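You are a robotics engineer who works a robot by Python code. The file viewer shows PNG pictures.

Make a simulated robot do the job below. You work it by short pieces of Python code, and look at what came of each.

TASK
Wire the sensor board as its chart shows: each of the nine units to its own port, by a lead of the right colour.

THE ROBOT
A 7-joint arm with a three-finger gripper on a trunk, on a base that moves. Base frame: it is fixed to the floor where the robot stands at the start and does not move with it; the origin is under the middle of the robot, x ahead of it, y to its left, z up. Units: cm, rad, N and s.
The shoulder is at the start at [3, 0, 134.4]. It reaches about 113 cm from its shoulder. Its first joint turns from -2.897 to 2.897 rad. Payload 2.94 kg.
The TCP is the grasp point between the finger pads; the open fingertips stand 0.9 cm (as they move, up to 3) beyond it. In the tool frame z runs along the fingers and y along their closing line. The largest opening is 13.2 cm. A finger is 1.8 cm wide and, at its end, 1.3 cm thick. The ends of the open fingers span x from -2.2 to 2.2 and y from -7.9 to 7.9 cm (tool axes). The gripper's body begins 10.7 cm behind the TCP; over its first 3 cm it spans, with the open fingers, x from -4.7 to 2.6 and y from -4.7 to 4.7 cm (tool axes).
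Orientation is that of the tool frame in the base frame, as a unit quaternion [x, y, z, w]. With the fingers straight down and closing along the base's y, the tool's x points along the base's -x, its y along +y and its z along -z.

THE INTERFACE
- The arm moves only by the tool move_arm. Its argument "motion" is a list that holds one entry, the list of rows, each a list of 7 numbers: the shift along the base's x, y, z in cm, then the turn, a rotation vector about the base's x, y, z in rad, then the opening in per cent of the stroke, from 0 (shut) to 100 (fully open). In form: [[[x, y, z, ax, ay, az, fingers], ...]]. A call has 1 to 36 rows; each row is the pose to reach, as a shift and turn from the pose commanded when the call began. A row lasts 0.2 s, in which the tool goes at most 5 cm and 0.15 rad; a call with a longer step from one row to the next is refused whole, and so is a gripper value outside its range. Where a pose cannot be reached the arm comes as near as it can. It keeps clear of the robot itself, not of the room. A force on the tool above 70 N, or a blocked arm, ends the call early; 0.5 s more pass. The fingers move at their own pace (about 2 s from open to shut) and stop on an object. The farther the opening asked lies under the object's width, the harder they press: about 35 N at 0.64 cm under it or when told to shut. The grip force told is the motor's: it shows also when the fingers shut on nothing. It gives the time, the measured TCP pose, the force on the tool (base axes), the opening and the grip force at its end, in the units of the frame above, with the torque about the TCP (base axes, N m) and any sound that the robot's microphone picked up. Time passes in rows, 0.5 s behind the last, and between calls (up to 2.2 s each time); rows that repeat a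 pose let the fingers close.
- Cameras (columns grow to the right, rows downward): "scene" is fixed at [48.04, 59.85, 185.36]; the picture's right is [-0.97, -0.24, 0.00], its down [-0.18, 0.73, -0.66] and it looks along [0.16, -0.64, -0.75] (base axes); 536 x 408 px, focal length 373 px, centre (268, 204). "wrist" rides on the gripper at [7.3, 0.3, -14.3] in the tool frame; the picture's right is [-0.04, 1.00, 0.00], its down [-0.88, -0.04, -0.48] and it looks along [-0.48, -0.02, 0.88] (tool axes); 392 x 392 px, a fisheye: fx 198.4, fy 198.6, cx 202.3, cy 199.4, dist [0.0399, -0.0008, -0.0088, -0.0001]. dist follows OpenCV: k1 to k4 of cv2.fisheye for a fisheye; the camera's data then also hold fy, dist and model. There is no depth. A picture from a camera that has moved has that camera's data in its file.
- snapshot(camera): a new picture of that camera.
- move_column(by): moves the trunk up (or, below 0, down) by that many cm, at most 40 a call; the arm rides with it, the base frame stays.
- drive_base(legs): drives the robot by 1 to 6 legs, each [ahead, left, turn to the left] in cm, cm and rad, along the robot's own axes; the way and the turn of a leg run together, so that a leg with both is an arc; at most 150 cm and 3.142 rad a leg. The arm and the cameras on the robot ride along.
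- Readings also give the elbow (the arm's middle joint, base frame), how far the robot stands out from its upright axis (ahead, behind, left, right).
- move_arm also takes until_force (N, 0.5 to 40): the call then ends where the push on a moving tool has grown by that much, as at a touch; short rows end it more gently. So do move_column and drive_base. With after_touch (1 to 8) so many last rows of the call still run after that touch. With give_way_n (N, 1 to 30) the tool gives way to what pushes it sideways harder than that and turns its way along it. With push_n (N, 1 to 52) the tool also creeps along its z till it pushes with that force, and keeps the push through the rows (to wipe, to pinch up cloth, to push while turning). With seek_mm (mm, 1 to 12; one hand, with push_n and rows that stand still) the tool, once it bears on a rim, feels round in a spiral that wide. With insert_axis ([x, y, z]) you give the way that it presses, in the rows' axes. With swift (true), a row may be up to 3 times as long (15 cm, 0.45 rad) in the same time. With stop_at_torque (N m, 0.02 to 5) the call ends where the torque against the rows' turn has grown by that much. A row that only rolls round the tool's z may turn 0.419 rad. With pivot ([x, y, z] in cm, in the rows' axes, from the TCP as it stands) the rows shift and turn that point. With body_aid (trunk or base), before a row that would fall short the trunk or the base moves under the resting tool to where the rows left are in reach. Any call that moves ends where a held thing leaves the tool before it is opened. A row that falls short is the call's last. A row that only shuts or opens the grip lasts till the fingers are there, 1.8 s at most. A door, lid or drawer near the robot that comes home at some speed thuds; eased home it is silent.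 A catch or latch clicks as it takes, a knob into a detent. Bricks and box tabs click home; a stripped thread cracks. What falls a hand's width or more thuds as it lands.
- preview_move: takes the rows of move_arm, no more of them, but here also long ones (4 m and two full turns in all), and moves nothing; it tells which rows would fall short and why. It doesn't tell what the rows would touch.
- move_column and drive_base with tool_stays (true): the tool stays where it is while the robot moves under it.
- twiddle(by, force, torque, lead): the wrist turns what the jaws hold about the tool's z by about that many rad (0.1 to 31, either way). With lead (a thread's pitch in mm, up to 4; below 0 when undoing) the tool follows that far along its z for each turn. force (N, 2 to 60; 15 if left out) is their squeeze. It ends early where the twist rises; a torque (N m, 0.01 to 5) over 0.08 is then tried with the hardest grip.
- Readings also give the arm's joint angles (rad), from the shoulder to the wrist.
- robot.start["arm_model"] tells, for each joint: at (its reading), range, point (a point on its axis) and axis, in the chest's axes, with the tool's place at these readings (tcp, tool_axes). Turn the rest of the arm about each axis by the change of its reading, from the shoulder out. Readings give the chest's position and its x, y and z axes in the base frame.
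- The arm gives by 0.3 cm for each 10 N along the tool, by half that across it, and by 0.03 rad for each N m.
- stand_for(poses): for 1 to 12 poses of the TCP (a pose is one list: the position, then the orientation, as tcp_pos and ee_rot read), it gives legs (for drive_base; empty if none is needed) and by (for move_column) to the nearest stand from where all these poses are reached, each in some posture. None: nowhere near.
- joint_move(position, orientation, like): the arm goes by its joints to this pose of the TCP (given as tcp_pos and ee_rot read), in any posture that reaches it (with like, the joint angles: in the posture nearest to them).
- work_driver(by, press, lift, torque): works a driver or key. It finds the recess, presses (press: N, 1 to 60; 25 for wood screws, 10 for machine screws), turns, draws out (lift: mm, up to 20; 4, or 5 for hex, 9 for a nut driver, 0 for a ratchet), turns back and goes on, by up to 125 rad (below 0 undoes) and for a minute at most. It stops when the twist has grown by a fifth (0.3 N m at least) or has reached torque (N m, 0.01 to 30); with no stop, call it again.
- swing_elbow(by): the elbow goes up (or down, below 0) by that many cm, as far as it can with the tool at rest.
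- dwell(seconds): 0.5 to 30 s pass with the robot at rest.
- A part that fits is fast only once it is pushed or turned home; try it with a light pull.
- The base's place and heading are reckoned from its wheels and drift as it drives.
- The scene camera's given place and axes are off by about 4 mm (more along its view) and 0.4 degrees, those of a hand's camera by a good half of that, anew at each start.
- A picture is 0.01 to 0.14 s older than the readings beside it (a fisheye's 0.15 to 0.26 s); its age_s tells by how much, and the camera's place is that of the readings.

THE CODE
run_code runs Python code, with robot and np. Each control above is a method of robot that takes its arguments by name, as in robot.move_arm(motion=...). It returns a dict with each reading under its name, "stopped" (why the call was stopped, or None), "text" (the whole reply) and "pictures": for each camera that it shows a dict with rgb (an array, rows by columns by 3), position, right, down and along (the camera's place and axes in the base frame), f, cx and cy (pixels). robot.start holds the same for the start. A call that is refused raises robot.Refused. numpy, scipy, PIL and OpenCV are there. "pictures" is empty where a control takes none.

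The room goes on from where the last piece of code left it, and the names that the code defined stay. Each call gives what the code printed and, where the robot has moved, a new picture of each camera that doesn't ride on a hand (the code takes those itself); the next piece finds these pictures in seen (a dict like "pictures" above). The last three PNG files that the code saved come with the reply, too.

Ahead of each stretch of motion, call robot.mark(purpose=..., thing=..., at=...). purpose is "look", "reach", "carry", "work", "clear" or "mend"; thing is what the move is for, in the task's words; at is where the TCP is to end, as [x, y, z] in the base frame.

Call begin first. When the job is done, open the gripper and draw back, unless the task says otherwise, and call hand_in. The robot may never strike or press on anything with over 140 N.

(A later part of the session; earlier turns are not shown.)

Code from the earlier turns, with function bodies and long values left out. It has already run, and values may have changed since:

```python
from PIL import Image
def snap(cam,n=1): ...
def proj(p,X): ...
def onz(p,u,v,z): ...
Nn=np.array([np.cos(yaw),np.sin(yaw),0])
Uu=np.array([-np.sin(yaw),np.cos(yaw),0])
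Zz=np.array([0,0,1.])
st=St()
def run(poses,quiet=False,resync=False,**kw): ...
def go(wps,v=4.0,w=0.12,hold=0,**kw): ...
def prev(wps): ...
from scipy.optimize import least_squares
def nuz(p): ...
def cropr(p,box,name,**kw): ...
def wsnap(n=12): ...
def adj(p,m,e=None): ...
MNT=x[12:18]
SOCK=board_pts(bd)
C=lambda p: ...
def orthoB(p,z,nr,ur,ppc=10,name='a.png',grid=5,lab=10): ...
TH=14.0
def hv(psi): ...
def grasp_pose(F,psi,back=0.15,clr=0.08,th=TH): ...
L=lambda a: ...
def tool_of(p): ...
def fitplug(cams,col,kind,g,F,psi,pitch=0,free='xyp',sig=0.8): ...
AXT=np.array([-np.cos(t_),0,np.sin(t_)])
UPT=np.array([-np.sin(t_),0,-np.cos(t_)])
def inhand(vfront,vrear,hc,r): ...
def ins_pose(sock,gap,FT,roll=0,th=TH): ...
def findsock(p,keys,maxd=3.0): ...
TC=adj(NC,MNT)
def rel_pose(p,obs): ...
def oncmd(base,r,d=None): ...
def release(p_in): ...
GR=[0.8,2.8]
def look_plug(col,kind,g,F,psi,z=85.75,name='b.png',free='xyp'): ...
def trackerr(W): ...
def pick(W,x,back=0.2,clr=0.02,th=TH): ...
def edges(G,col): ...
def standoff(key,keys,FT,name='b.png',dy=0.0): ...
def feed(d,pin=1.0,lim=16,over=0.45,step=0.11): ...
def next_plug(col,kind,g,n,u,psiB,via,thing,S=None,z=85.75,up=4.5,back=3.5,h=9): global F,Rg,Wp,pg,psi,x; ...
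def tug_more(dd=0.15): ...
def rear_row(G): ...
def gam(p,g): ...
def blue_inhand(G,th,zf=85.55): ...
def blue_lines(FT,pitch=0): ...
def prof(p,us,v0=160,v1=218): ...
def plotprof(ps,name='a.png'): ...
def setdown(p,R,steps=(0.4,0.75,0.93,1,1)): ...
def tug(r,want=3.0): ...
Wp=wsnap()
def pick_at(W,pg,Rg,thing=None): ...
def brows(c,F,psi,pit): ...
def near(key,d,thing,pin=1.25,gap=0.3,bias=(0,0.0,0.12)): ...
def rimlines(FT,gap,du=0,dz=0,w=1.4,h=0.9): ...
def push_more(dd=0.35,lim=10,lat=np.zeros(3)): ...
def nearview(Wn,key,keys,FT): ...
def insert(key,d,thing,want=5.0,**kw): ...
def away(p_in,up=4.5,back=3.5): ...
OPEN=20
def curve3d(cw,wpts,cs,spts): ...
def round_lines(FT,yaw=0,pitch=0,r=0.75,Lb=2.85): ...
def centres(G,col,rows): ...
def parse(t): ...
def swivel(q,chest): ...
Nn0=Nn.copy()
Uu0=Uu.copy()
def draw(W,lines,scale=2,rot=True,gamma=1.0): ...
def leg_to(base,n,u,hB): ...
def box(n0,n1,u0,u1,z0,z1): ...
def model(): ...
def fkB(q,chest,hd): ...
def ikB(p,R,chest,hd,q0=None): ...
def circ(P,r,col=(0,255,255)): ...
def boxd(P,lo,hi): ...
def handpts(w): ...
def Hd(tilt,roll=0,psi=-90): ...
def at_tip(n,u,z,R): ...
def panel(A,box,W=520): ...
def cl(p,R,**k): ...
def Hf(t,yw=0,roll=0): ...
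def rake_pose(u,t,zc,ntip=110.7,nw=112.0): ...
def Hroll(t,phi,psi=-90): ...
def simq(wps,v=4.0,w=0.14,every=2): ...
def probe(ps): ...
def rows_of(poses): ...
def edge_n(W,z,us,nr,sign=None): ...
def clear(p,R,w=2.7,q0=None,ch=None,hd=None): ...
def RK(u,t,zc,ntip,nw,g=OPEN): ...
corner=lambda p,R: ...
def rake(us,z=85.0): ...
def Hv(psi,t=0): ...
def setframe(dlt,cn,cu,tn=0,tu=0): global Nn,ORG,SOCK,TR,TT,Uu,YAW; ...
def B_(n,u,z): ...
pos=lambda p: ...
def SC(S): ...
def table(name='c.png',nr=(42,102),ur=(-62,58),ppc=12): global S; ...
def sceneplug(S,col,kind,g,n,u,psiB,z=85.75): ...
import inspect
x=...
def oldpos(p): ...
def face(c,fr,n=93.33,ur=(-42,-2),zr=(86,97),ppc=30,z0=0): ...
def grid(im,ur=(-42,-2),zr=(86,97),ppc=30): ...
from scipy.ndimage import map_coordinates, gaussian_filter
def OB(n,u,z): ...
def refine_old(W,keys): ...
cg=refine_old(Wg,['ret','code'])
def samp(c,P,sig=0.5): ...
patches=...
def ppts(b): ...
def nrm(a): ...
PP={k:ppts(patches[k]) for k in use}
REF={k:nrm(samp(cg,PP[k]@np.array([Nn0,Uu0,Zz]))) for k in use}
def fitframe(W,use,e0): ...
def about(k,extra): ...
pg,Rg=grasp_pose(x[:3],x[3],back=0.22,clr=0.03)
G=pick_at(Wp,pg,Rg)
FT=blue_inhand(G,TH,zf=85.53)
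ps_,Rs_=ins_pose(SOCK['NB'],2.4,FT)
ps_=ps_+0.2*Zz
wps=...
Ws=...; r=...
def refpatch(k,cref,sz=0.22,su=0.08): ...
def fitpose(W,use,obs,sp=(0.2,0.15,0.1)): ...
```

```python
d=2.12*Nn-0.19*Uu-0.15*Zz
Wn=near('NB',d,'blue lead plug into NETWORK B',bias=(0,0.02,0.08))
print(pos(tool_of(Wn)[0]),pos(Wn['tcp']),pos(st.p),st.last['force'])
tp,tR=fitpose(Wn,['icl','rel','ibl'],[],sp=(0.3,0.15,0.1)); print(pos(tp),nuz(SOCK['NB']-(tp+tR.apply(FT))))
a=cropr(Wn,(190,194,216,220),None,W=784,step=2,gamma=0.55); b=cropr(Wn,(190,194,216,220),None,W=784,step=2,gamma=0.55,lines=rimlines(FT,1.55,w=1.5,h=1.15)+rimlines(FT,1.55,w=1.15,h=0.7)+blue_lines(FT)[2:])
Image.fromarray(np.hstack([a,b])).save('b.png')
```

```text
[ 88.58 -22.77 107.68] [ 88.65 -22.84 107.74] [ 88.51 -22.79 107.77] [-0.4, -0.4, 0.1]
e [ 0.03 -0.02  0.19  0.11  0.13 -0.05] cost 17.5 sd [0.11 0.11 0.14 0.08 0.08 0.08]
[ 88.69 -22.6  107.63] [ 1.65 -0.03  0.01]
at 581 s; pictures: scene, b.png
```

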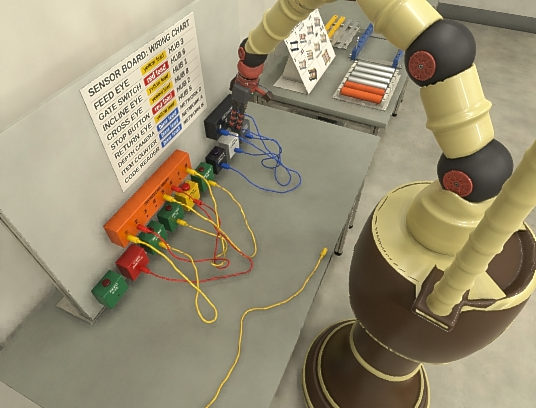

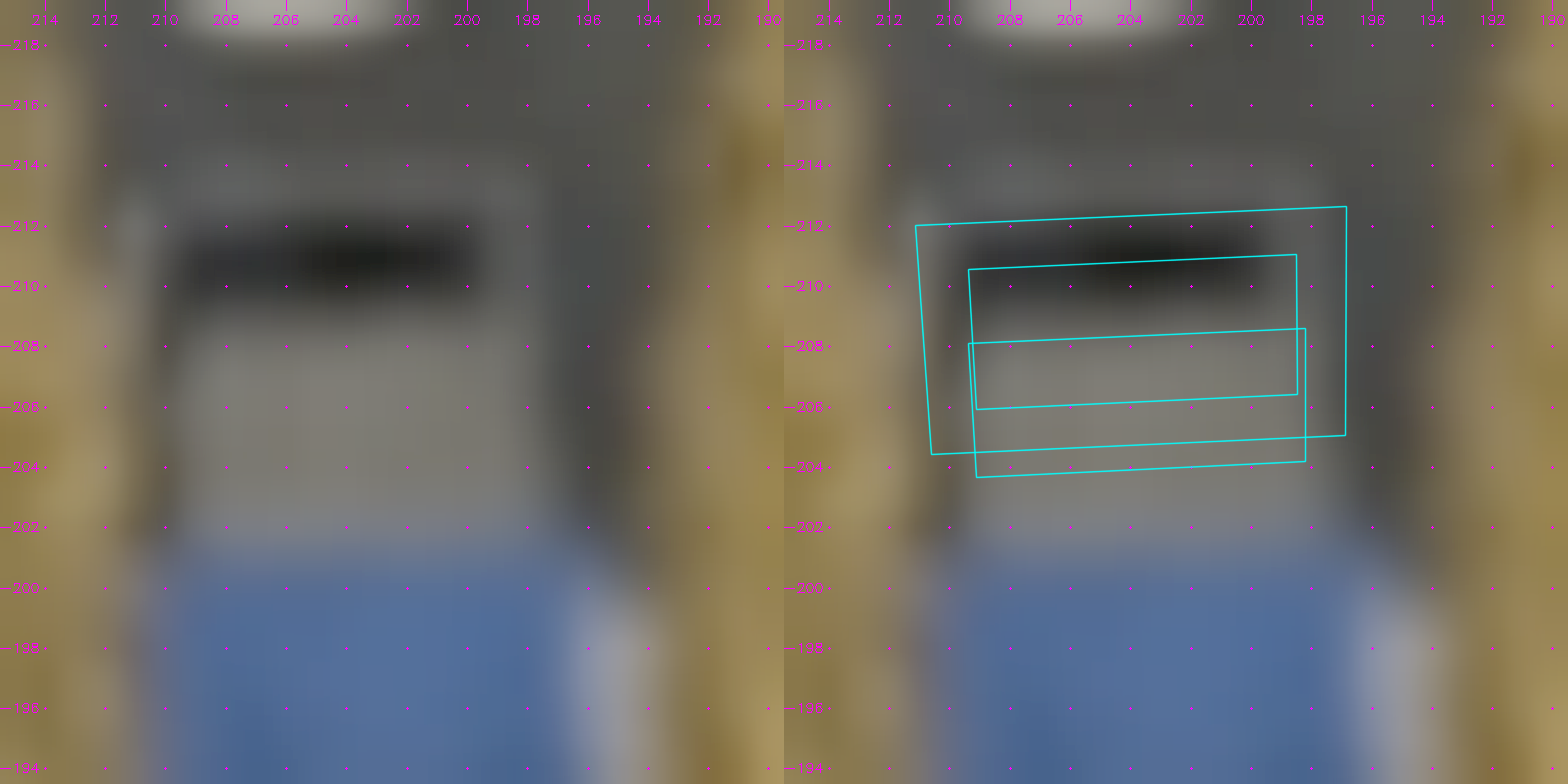

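```python
du,dz=0.08,0.13
ok=insert('NB',1.55*Nn+(du-0.14)*Uu+(dz-0.08)*Zz,'blue lead plug into NETWORK B',pin=1.25,lim=18,over=0.7)
```

```text
t 585.7 tcp [85.33, -40.15, 107.6] F [-14.6, 3.6, 3.2] T [0.08, 0.23, 0.07] w 1.54 gf 34.8 stop None
   q [0.209, 0.731, 0.265, 1.367, 0.162, 0.567, -0.529] elbow [51.91, -21.28, 160.8] chest [19.68, -0.53, 135.23] joints allow a turn about the tool's z of: [3.491, -2.443] | heard: snap
   err [-0.41  0.13 -0.3 ] [-0.02  0.85 -0.04]
offset from home (n,u,z) [ 0.26  0.06 -0.3 ] F nuz [-15.01   0.88   3.2 ]
pull force (n,u,z) [ 3.22 -0.35 -2.98] moved [-0.03  0.01 -0.04] []
snap True holds True
at 587 s; pictures: scene, a.png
```

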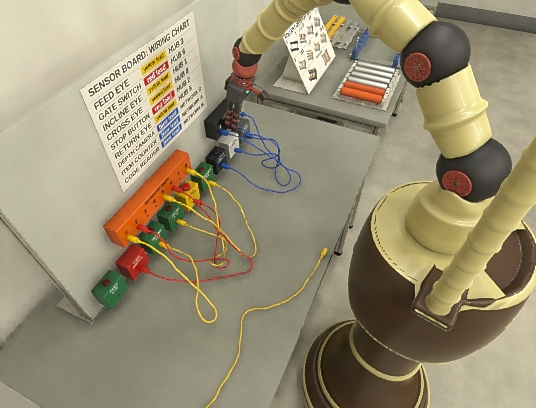

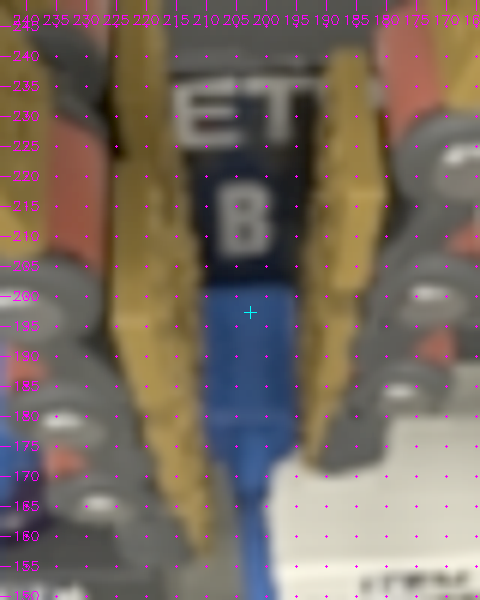

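```python
S=snap('scene',12); sc=SC(S)
orthoB(sc,85.5,(40,98),(-12,72),14,'a.png')
F,psi=sceneplug(S,'y','round',GR,47.4,-1.0,-93,85.75)
pg,Rg=grasp_pose(F,psi,back=0.25,clr=0.02); print(pos(pg))
wps=away(st.home,5,3.5)+[(B_(72,-16,113),Hv(-25,TH),OPEN),(B_(56,-3,103),Hv(-75,TH),OPEN),(pg+8*Zz,Rg,OPEN),(pg,Rg,OPEN)]
r=prev(wps)
```

```text
scene fit [47.33 -1.04 85.75] -93.85938540810822 0.126
[47.53  2.04 88.37]
every row is in reach
at 587 s; pictures: scene, a.png
```

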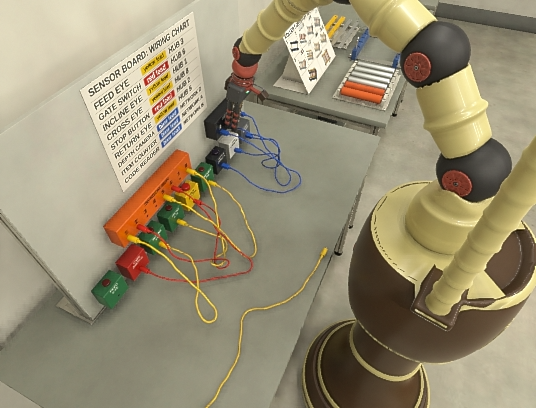

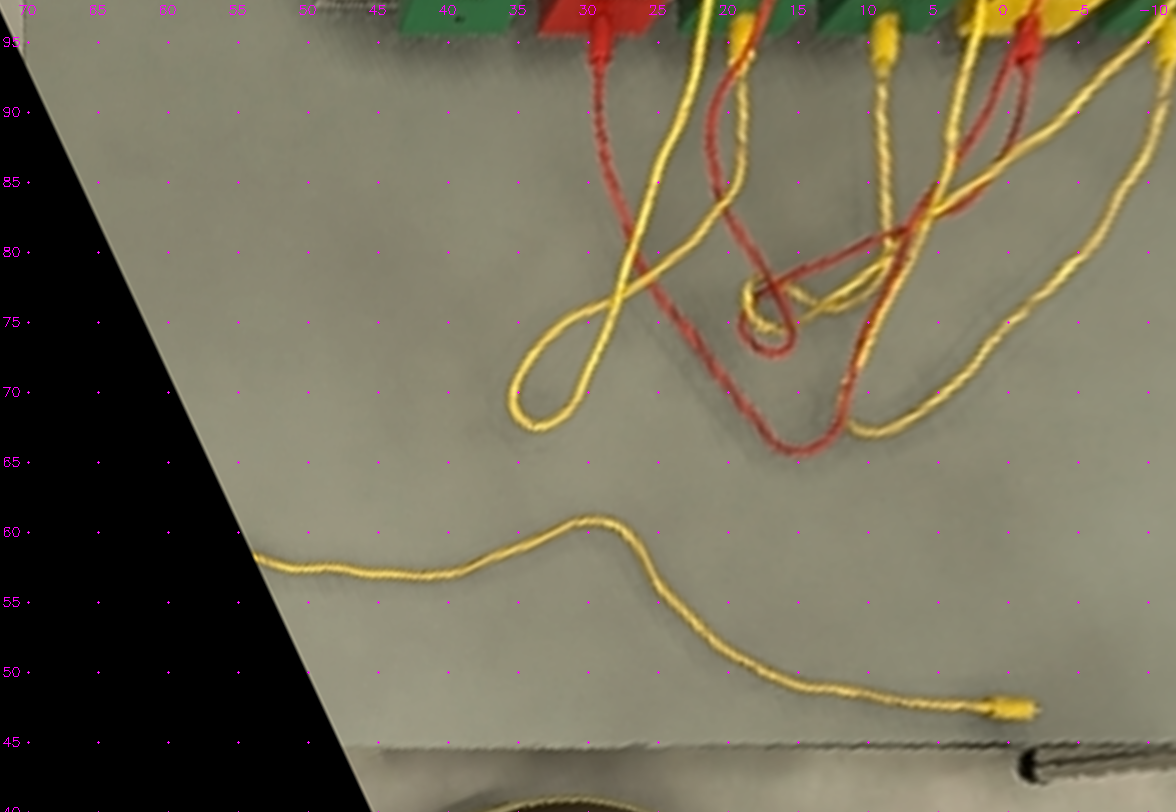

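```python
robot.mark(purpose='clear',thing='blue lead plug in NETWORK B',at=L(st.home-3.5*Nn+5*Zz))
release(st.home)
next_plug('y','round',GR,47.33,-1.04,-93.9,[(72,-16,112.5,-25),(56,-3,103,-75)],'plug of the last yellow lead, for HUB 3',S=S,z=85.75,up=5,h=8)
print(pos(x[:3]),x[3]-YAW)
```

```text
scene fit [47.33 -1.04 85.75] -93.85927518002586 0.126
every row is in reach
t 592.6 tcp [47.83, -8.05, 96.03] F [0.7, -0.1, 0.0] T [0.04, -0.01, 0.01] w 2.66 gf 0.1 stop None
   q [-0.353, -0.339, 1.48, 1.792, -0.726, 0.354, 2.508] elbow [36.72, -1.75, 161.77] chest [19.66, -0.3, 135.14] joints allow a turn about the tool's z of: [0.698, -6.283]
   err [ 0.09  0.08 -0.32] [ 0.22  0.4  -0.18]
wrist fit [47.37 -0.96 85.75] heading -93.5 pitch 0.0 [0.8 2.8] rms 0.093 moved [0.05 0.08 0.  ]
[47.37 -0.96 85.75] -93.53040506662856
at 593 s; pictures: scene, b.png
```

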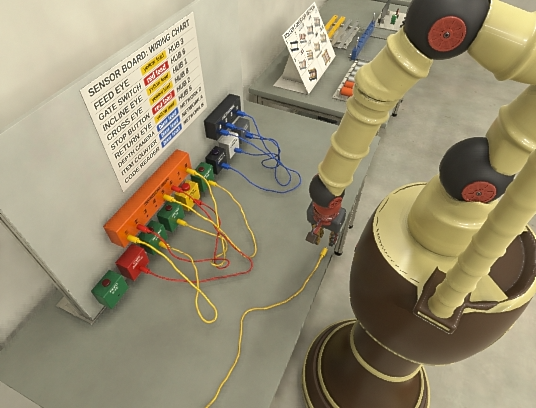

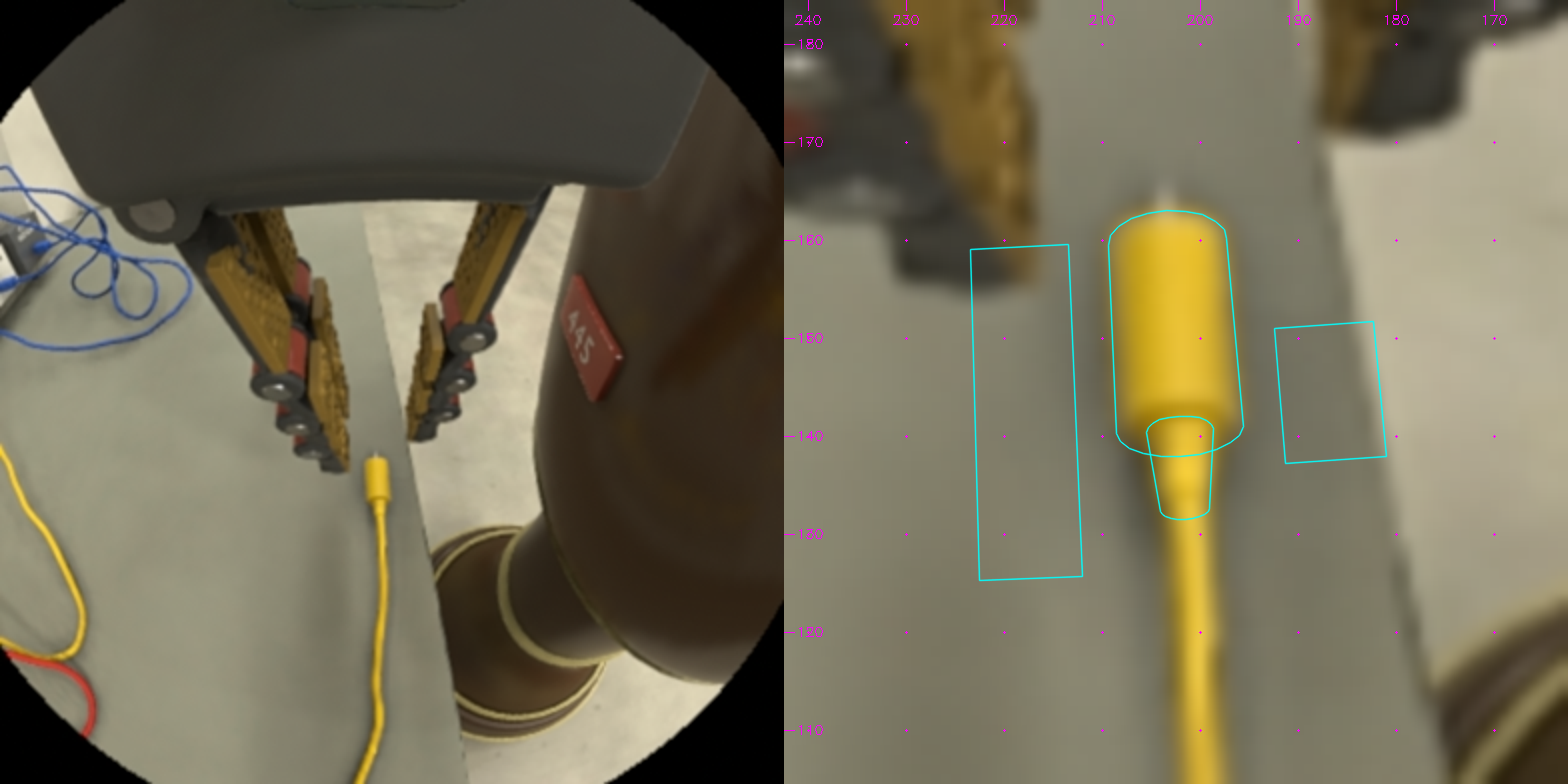

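```python
pg,Rg=grasp_pose(x[:3],x[3],back=0.25,clr=0.02)
G=pick_at(Wp,pg,Rg)
v=edges(G,'y'); FT=inhand(v,rear_row(G),85.75-0.5*(G['ztcp']+88.33),0.75); print(FT)
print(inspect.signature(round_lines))
cropr(G,(180,166,226,216),'b.png',W=784,step=2,gamma=0.7,lines=round_lines(FT))
```

```text
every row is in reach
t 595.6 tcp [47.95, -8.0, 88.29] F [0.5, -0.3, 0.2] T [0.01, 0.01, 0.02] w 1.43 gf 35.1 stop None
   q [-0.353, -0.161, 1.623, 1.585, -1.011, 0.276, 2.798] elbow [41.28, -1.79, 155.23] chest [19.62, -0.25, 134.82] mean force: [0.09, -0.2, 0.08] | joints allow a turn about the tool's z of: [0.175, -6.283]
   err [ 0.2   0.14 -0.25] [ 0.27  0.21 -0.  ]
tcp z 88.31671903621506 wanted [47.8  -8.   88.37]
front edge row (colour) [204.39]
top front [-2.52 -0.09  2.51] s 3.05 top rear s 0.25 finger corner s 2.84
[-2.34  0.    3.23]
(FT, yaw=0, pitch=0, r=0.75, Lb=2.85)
at 596 s; pictures: scene, b.png
```

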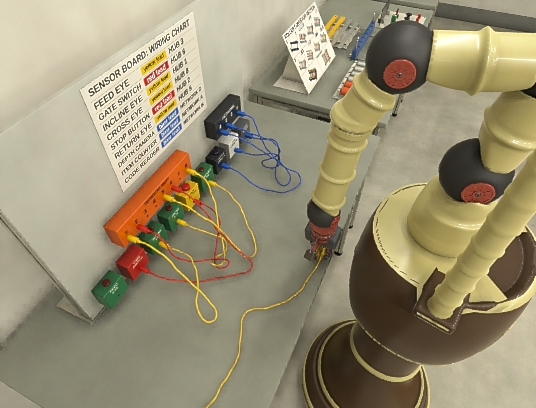

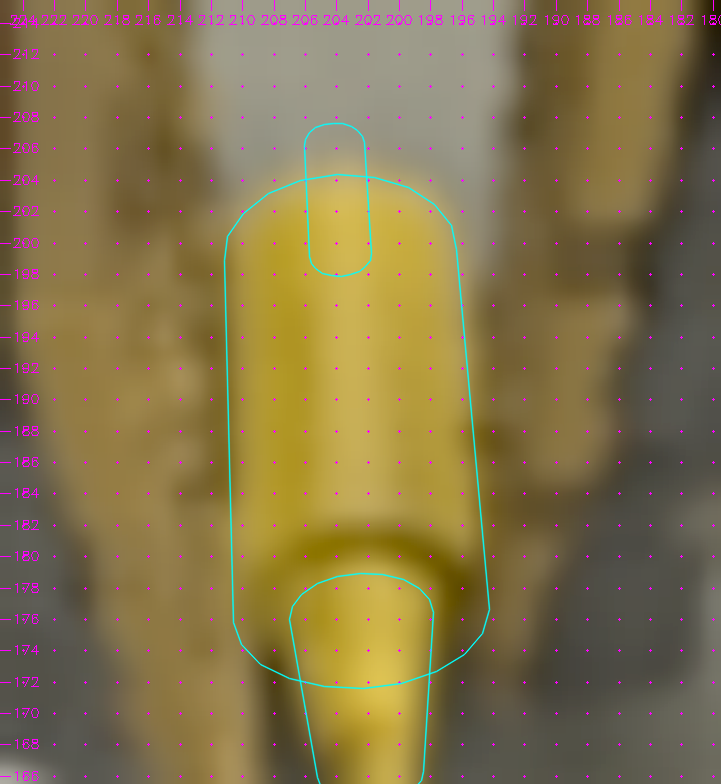

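```python
ps_,Rs_=ins_pose(SOCK['H3'],2.4,FT); ps_=ps_+0.1*Uu+0.2*Zz
wps=[(st.p+3*Zz+0.6*Nn,st.R,0),(B_(56,7,101),Hv(-62,TH),0),(B_(70,17,111),Hv(-15,TH),0),(ps_-6*Nn+2.6*Zz-0.5*Uu,Rs_,0),(ps_-2.3*Nn+0.7*Zz,Rs_,0),(ps_,Rs_,0)]
r=prev(wps)
if 'every row' in r['text']:
    robot.mark(purpose='carry',thing='yellow lead plug to HUB 3',at=L(ps_))
    r=go(wps,v=3.7,w=0.13)
    Ws=wsnap(16); c=C(Ws)
    a=cropr(Ws,(150,165,250,265),None,W=784,step=5,marks=[proj(c,SOCK[k]) for k in ('H3','H4')],gamma=0.8)
    b=cropr(Ws,(0,0,392,392),None,W=784,step=40,marks=[proj(c,SOCK[k]) for k in ['feed','H3','H4','H7','gate','incl','cross']],gamma=0.8)
    Image.fromarray(np.hstack([b,a])).save('b.png')
    print('cam-based tool',pos(tool_of(Ws)[0]),'reading',pos(Ws['tcp']),'cmd',pos(st.p)); o=findsock(Ws,['H3','H4','H7','feed'],maxd=6)
```

```text
every row is in reach
t 599.6 tcp [91.2, 4.54, 107.42] F [0.1, -0.5, 0.7] T [0.01, 0.05, -0.03] w 1.43 gf 34.9 stop None
   q [-0.487, 0.646, 0.243, 1.58, -0.171, 0.443, 0.447] elbow [55.35, 2.3, 163.83] chest [20.08, -0.1, 134.86] joints allow a turn about the tool's z of: [2.443, -3.491]
   err [ 0.03 -0.11 -0.27] [-0.08  0.17 -0.03]
cam-based tool [ 87.98  22.45 107.42] reading [ 87.95  22.36 107.42] cmd [ 87.91  22.46 107.69]
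   H3 [202.9  216.21] [-1.13  0.52]
   H4 not found [167.76 217.07] [178.45 214.  ]
   H7 [ 76.4  219.34] [-0.51  0.26]
   feed [305.59 151.59] [-1.14  0.24]
at 600 s; pictures: scene, b.png
```

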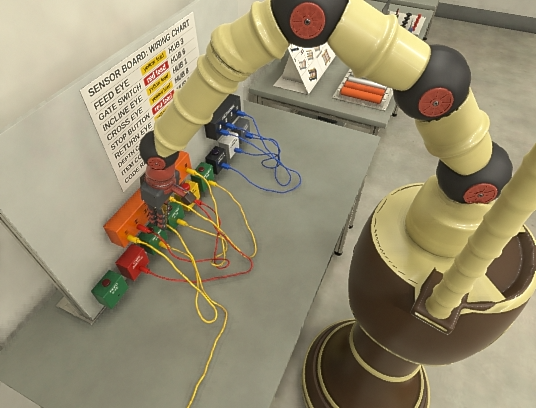

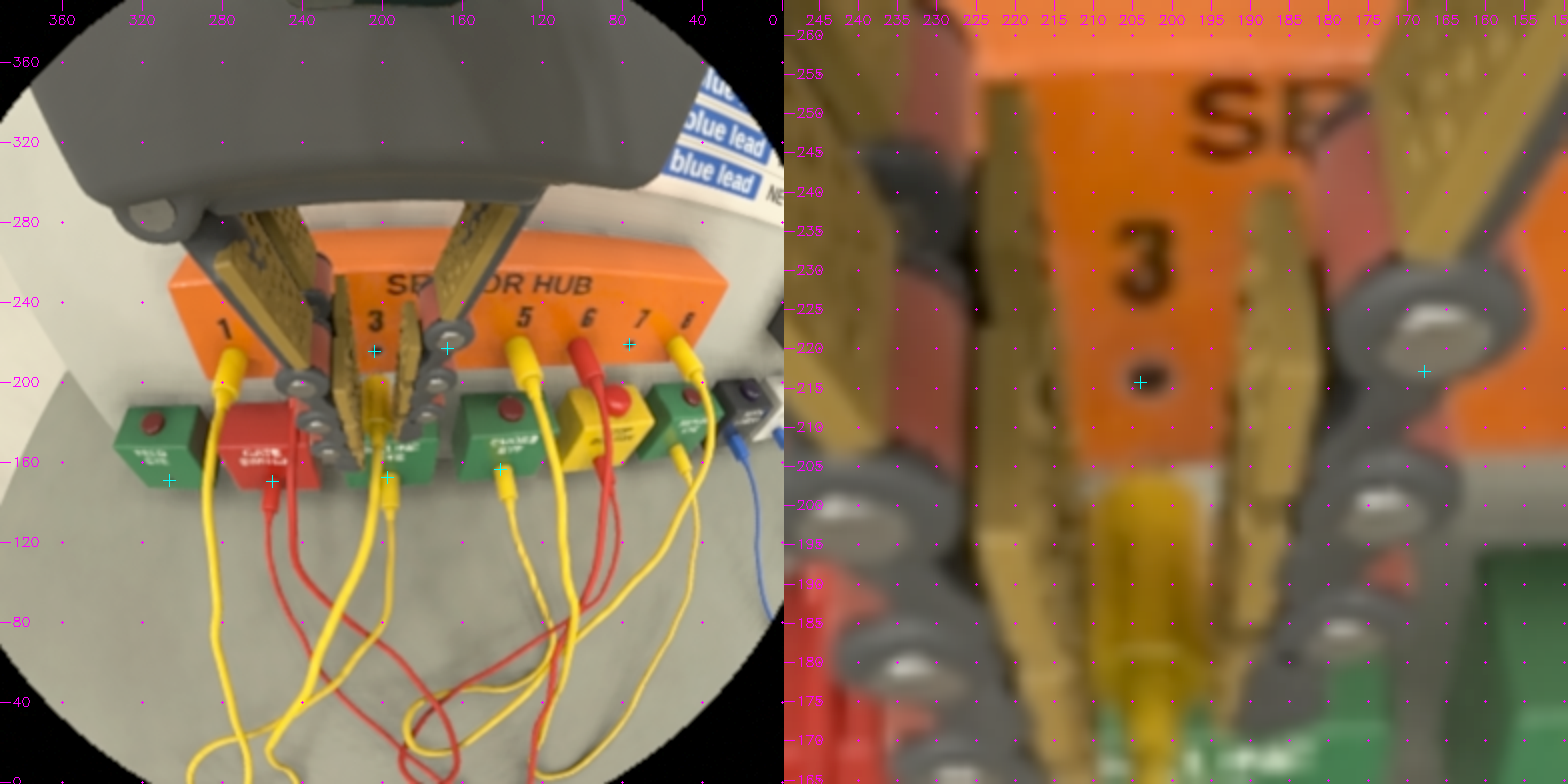

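```python
Ws,d=standoff('H3',['H3','H7','feed'],FT)
print(edges(Ws,'y'))
cropr(Ws,(184,172,222,222),'b.png',W=784,step=2,gamma=0.8,lines=round_lines(FT))
```

```text
H3 [202.86 216.13] [-1.16  0.44]
   H7 [ 76.44 219.28] [-0.47  0.2 ]
   feed [305.59 151.55] [-1.14  0.2 ]
socket minus plug front (n,u,z) [ 2.42 -0.21  0.04] tool err [-0.01  0.12 -0.23] [-0.18  0.21 -0.04]
front edge row (colour) [202.38 210.01]
202.3837367795137
at 600 s; pictures: b.png
```

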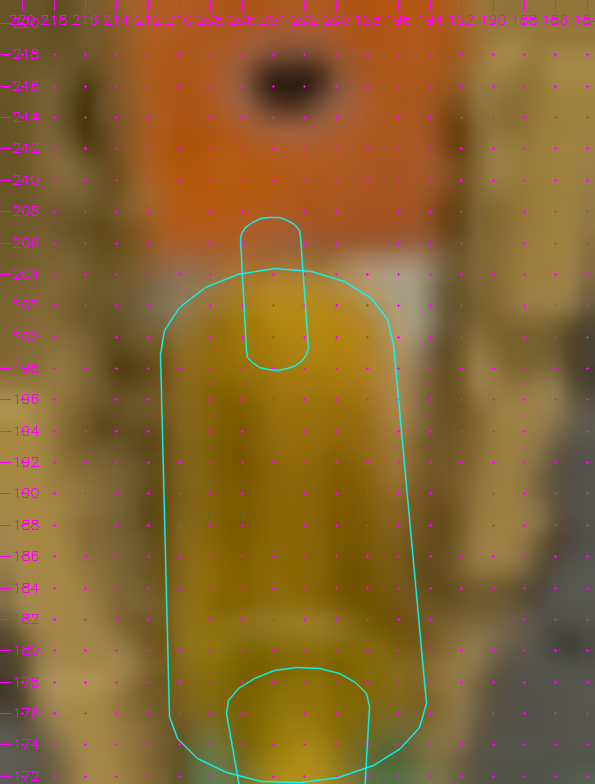

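```python
ok=insert('H3',d-0.04*Uu,'yellow lead plug into HUB 3',pin=1.0,lim=16,over=0.55,want=7)
```

```text
t 603.8 tcp [93.55, 4.25, 107.77] F [-13.7, 4.8, 3.7] T [0.08, 0.28, 0.07] w 1.38 gf 35.0 stop None
   q [-0.471, 0.705, 0.215, 1.497, -0.133, 0.508, 0.389] elbow [56.89, 2.29, 162.26] chest [19.77, -0.1, 134.78] joints allow a turn about the tool's z of: [2.618, -3.316] | heard: snap
   err [-0.47  0.24 -0.04] [0.09 0.96 0.09]
offset from home (n,u,z) [-0.    0.15 -0.04] F nuz [-14.35   2.22   3.7 ]
pull force (n,u,z) [ 1.65  1.9  -1.91] moved [-0.04 -0.01  0.01] []
snap True holds True
at 605 s; pictures: scene, a.png
```

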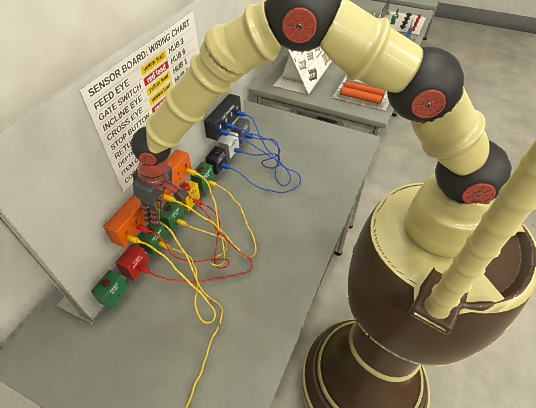

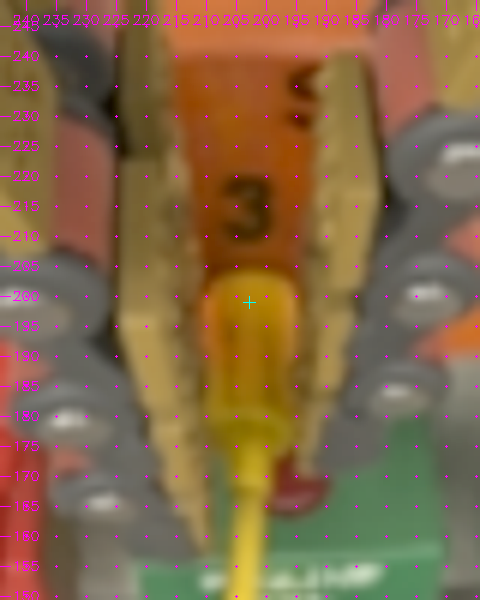

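```python
S=snap('scene',12); sc=SC(S)
orthoB(sc,85.3,(44,100),(0,76),14,'a.png')
Wq=wsnap(8); cropr(Wq,(0,0,392,392),'b.png',W=900,step=40,marks=[proj(C(Wq),B_(62,62,85.7))])
```

```text
at 605 s; pictures: a.png, b.png
```

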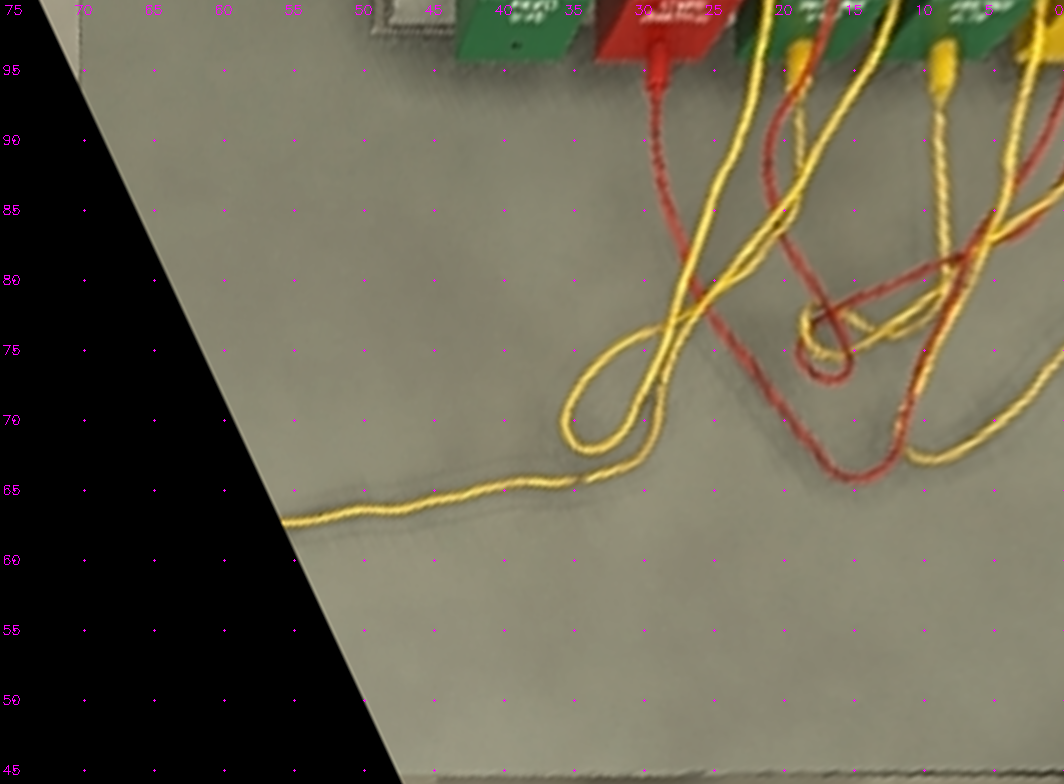

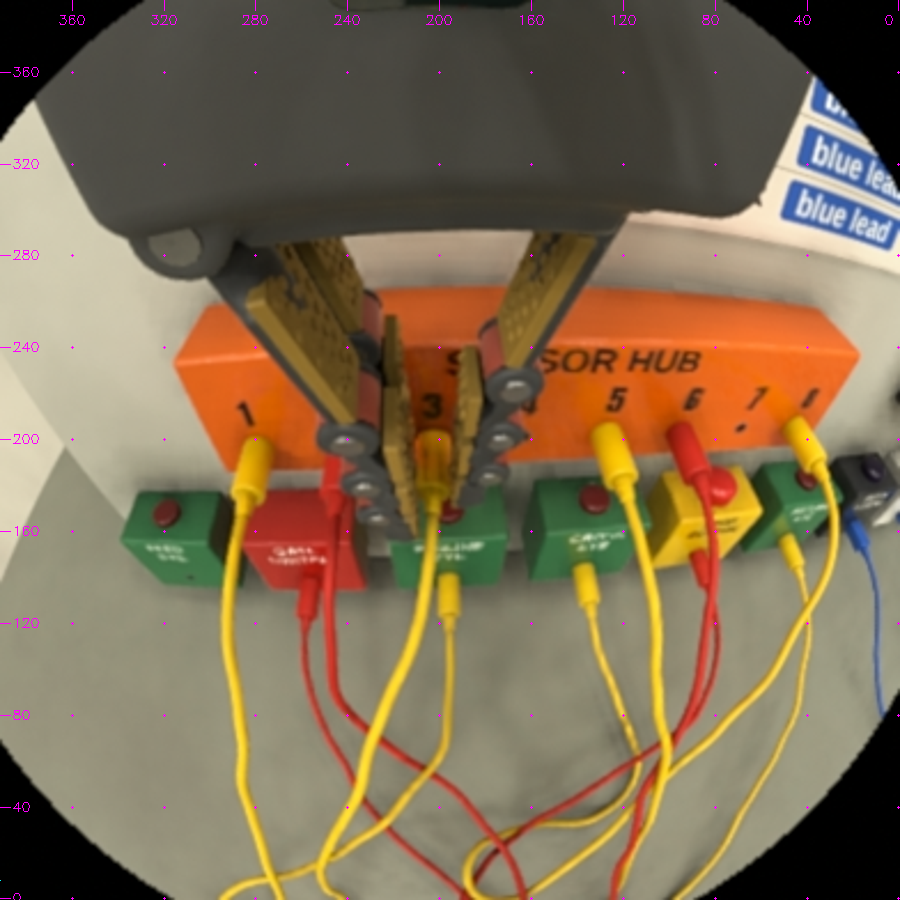

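```python
robot.mark(purpose='clear',thing='yellow lead plug in HUB 3',at=L(st.home-3.5*Nn+5*Zz))
release(st.home)
try:
    next_plug('y','round',GR,61.8,64.3,93,[(75,31,112.5,22),(65,51,104,70)],'other plug of the yellow lead, for FEED EYE',S=None,z=85.75,up=5,h=9)
    print(pos(x[:3]),x[3]-YAW)
except Exception as ex: print('ERR',ex)
```

```text
every row is in reach
t 609.8 tcp [72.84, 47.61, 97.12] F [-0.2, 0.0, 0.3] T [0.01, 0.03, -0.01] w 2.65 gf 0.1 stop None
   q [-1.079, 0.796, 0.37, 1.379, 0.386, 0.436, -1.068] elbow [50.86, 23.53, 155.46] chest [20.09, 0.27, 134.92] joints allow a turn about the tool's z of: [4.014, -1.92]
   err [ 0.11  0.08 -0.23] [-0.24  0.05 -0.1 ]
wrist fit [63.72 64.43 85.75] heading 62.6 pitch 0.0 [0.8 2.8] rms 0.933 moved [1.92 0.13 0.  ]
[63.72 64.43 85.75] 62.5678506044779
at 610 s; pictures: scene, b.png
```

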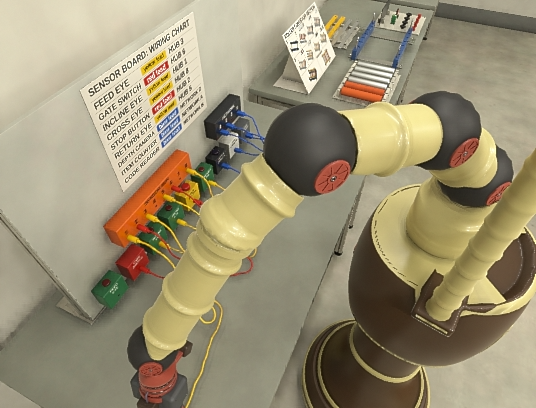

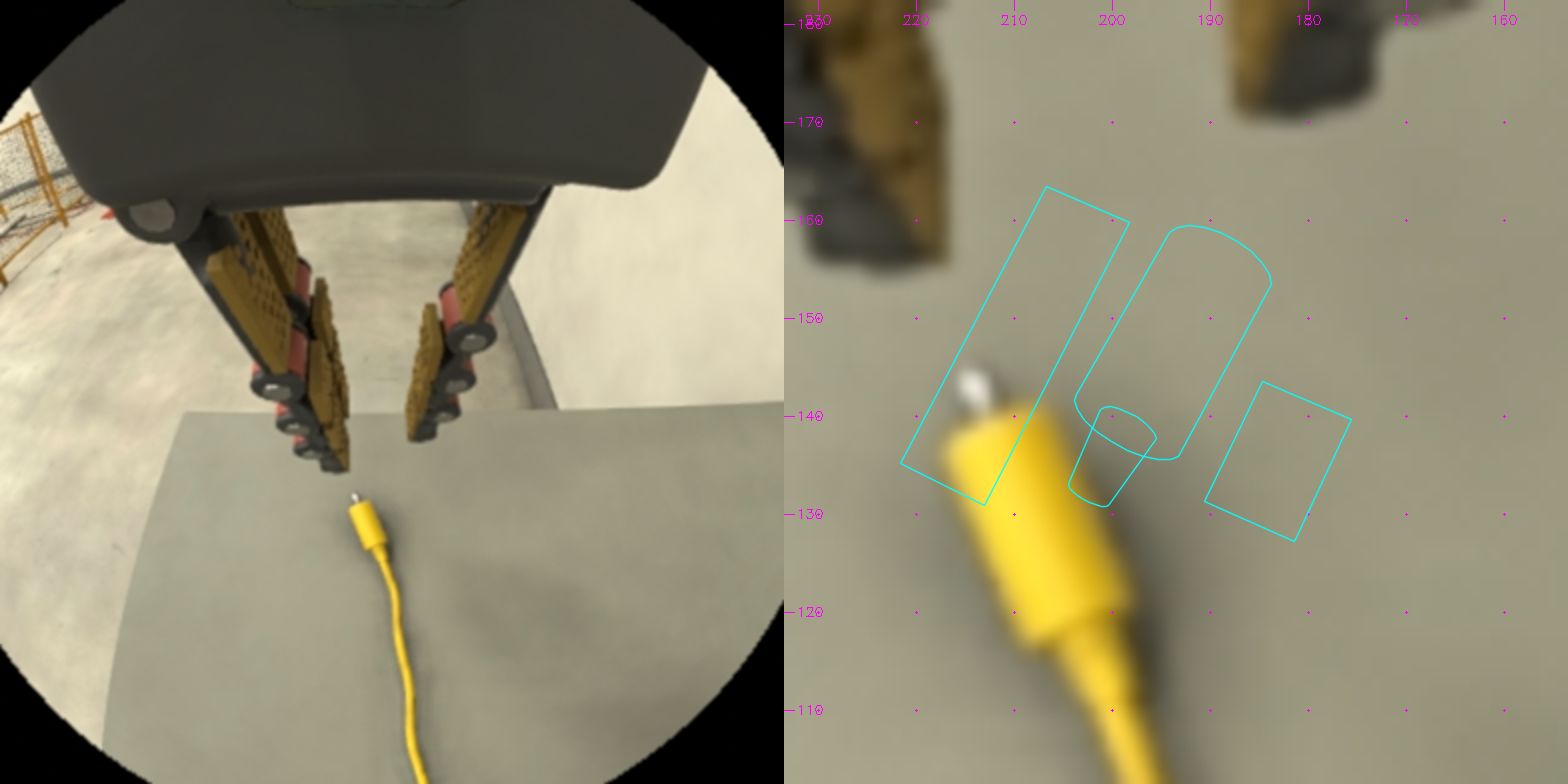

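```python
c=C(Wp); Ff=onz(c,212,138.3,85.75); Fr=onz(c,203.6,118.6,85.75); dd=nuz(Ff-Fr); print(pos(Ff),dd,np.linalg.norm(dd))
Wp,x=look_plug('y','round',GR,Ff,YAW+np.rad2deg(np.arctan2(dd[1],dd[0])),85.75)
x2,e2=fitplug([C(Wp)],'y','round',GR,x[:3],x[3],free='xyzpt'); print(pos(x2[:3]),x2[3]-YAW,x2[4],e2)
```

```text
[60.68 61.84 85.75] [-1.1  2.7  0. ] 2.911918620882755
wrist fit [60.76 61.73 85.75] heading 112.8 pitch 0.0 [0.8 2.8] rms 0.091 moved [ 0.08 -0.11  0.  ]
[60.78 61.72 85.64] 112.25976227694653 -6.124254624140195 0.09090196985432451
at 610 s; pictures: b.png
```

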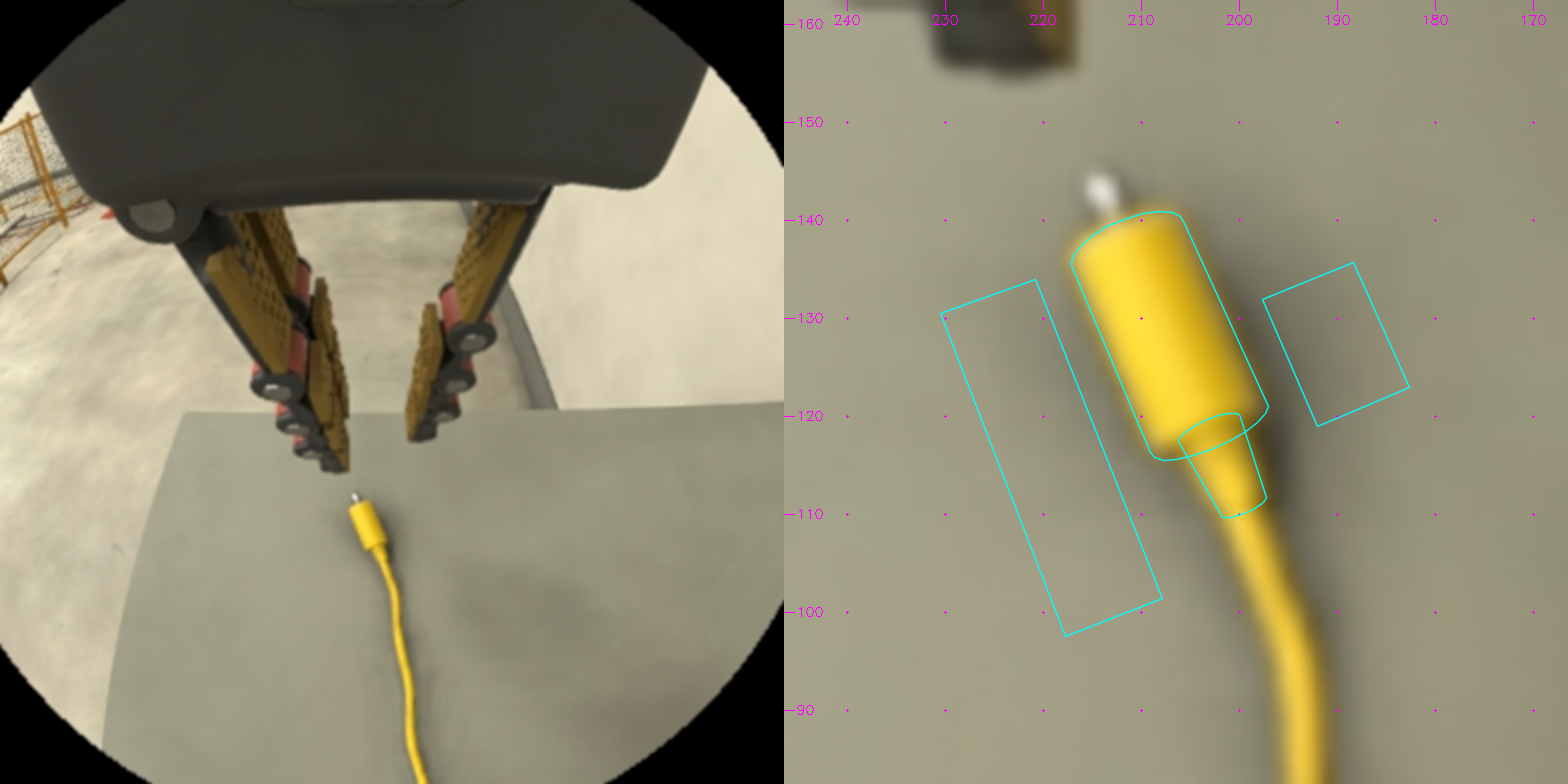

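```python
pg,Rg=grasp_pose(x[:3],x[3],back=0.28,clr=0.02)
robot.mark(purpose='reach',thing='other plug of the yellow lead, for FEED EYE',at=L(pg))
G=pick_at(Wp,pg,Rg)
v=edges(G,'y'); FT=inhand(v,rear_row(G),85.75-0.5*(G['ztcp']+88.33),0.75); print(FT)
cropr(G,(180,166,226,216),'b.png',W=784,step=2,gamma=0.7,lines=round_lines(FT))
```

```text
every row is in reach
t 612.9 tcp [72.19, 45.28, 88.33] F [-0.5, -1.0, 2.0] T [-0.01, 0.04, 0.01] w 1.48 gf 35.1 stop None
   q [-1.035, 0.929, 0.449, 1.244, 0.511, 0.461, -1.58] elbow [54.24, 23.58, 148.59] chest [19.91, 0.14, 134.76] mean force: [-0.75, 0.2, 1.76] | joints allow a turn about the tool's z of: [4.538, -1.396]
   err [ 0.03  0.18 -0.14] [-0.11 -0.07  0.11]
tcp z 88.29649177608135 wanted [72.3  45.16 88.37]
front edge row (colour) [205.64]
top front [-2.67 -0.1   2.54] s 3.21 top rear s -0.01 finger corner s 2.84
[-2.49  0.    3.26]
at 613 s; pictures: scene, b.png
```

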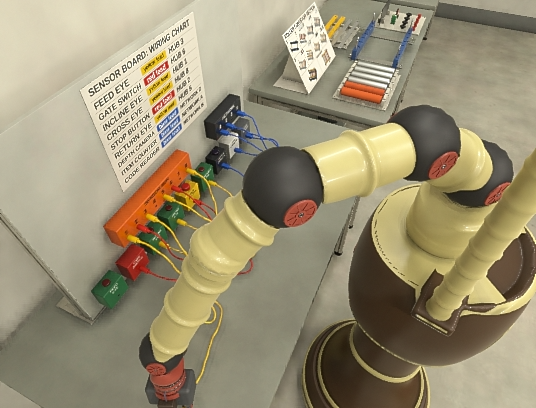

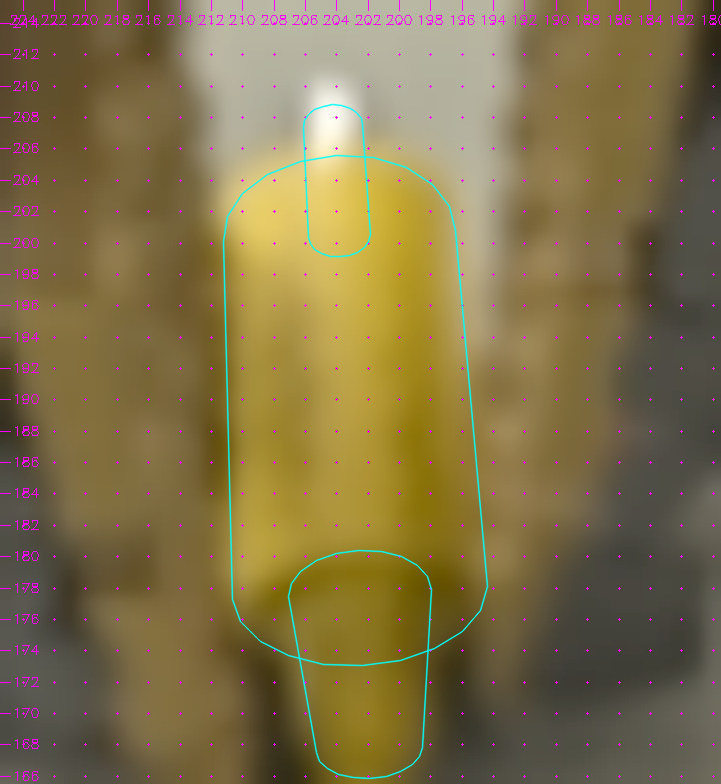

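```python
fw=hv(x[3]); p0=st.p.copy(); p1=p0-0.4*fw
robot.mark(purpose='mend',thing='other plug of the yellow lead, for FEED EYE',at=L(p1))
r=run([(p0,st.R,16),(p0+0.03*Zz,st.R,16),(p1+0.03*Zz,st.R,16),(p1,st.R,16),(p1,st.R,0),(p1,st.R,0),(p1,st.R,0)])
G1=G; G=wsnap(16); G['ztcp']=0.5*(tool_of(G)[0][2]+G['tcp'][2]); print(G['ztcp'],nuz(tool_of(G)[0]-tool_of(G1)[0]),nuz(G['tcp']-G1['tcp']))
v=edges(G,'y'); FT=inhand(v,rear_row(G),85.75-0.5*(G['ztcp']+88.33),0.75); print(FT,rear_row(G))
a=cropr(G1,(180,162,226,216),None,W=784,step=2,gamma=0.7); b=cropr(G,(180,162,226,216),None,W=784,step=2,gamma=0.7)
Image.fromarray(np.hstack([a,b])).save('b.png')
```

```text
t 615.8 tcp [72.21, 44.69, 88.15] F [-0.2, -1.1, 1.4] T [-0.04, 0.04, 0.01] w 1.48 gf 34.6 stop None
   q [-1.03, 0.922, 0.454, 1.251, 0.517, 0.452, -1.59] elbow [54.14, 23.56, 148.69] chest [19.92, 0.15, 134.76] mean force: [-0.89, -0.24, 1.2] | joints allow a turn about the tool's z of: [4.538, -1.396]
   err [-0.04 -0.02 -0.32] [-0.1  -0.05  0.04]
88.22356731276129 [ 0.13 -0.43  0.03] [ 0.13 -0.58 -0.18]
front edge row (colour) [208.56]
top front [-3.04 -0.12  2.59] s 3.58 top rear s 0.35 finger corner s 2.84
[-2.86  0.    3.32] 182.81924686192468
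at 616 s; pictures: scene, b.png
```

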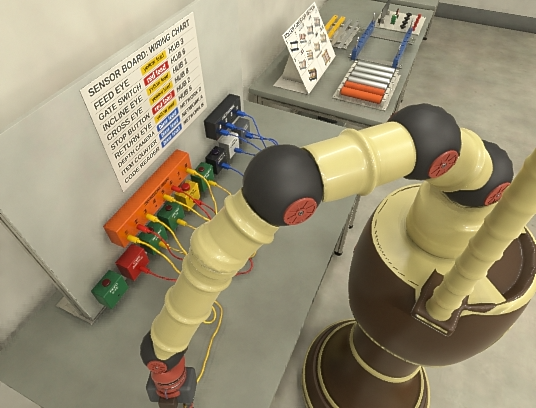

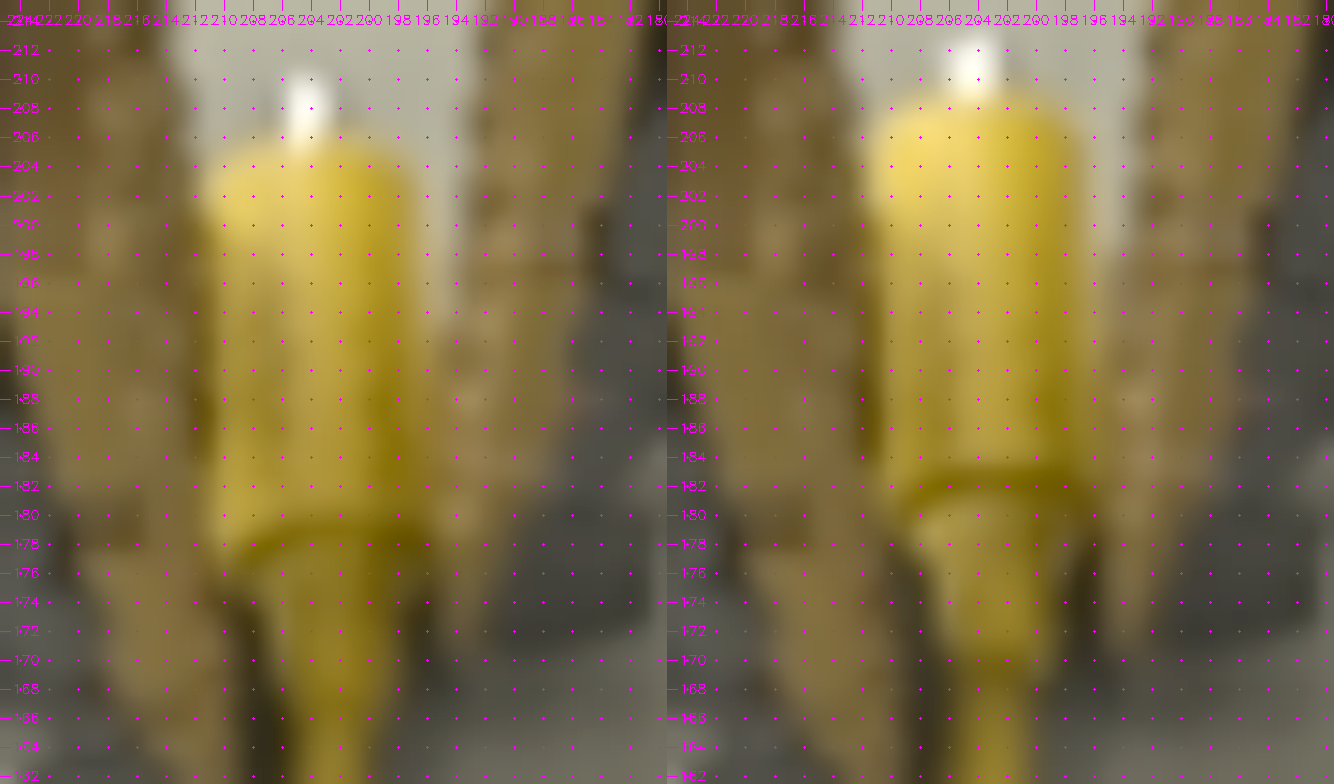

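```python
def solve_pitch(G,vf,vr,ztcp,Lb=2.8,r=0.75):
    def geo(y):
        t=np.deg2rad(y[1]); ax=np.cos(t)*AXT+np.sin(t)*UPT; up=np.cos(t)*UPT-np.sin(t)*AXT
        rc=y[0]*AXT+(85-ztcp+r*np.cos(t))*UPT; return rc,ax,up
    def res(y):
        rc,ax,up=geo(y); return [proj(TC,rc+r*up)[1]-vr,proj(TC,rc+Lb*ax+r*up)[1]-vf]
    y=least_squares(res,[0.3,5]).x; rc,ax,up=geo(y); return rc+Lb*ax,y[1],ax
FT,pit,ax=solve_pitch(G,208.56,182.8,88.28); print(FT,pit,'s',FT@AXT,'h',FT@UPT,'pin tip row',proj(TC,FT+1.0*ax))
print('check on the level plug',solve_pitch(G,204.39,181.9,88.32))
a=cropr(G,(180,162,226,216),'b.png',W=784,step=2,gamma=0.7,lines=round_lines(FT,0,pit,Lb=2.8))
thi=TH-pit
ps_,Rs_=ins_pose(SOCK['feed'],2.4,FT,th=thi); ps_=ps_+0.1*Uu+0.2*Zz; print(pos(ps_),thi)
wps=[(st.p+3*Zz,st.R,0),(B_(67,55,96),Hv(70,11),0),(B_(76,46,97),Hv(20,7),0),(ps_-5.5*Nn+1.5*Zz+0.8*Uu,Rs_,0),(ps_-2.3*Nn+0.3*Zz,Rs_,0),(ps_,Rs_,0)]
r=prev(wps+[(ps_+3*Nn,Rs_,0)])
```

```text
[-2.66  0.    2.78] 9.953711598232857 s 3.257610960014383 h -2.057302183426114 pin tip row [204.42 212.35]
check on the level plug (array([-2.35,  0.  ,  3.27]), np.float64(-0.680126514640839), array([-0.97,  0.  ,  0.25]))
[88.08 40.86 93.68] 4.046288401767143
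every row is in reach
at 616 s; pictures: scene, b.png
```

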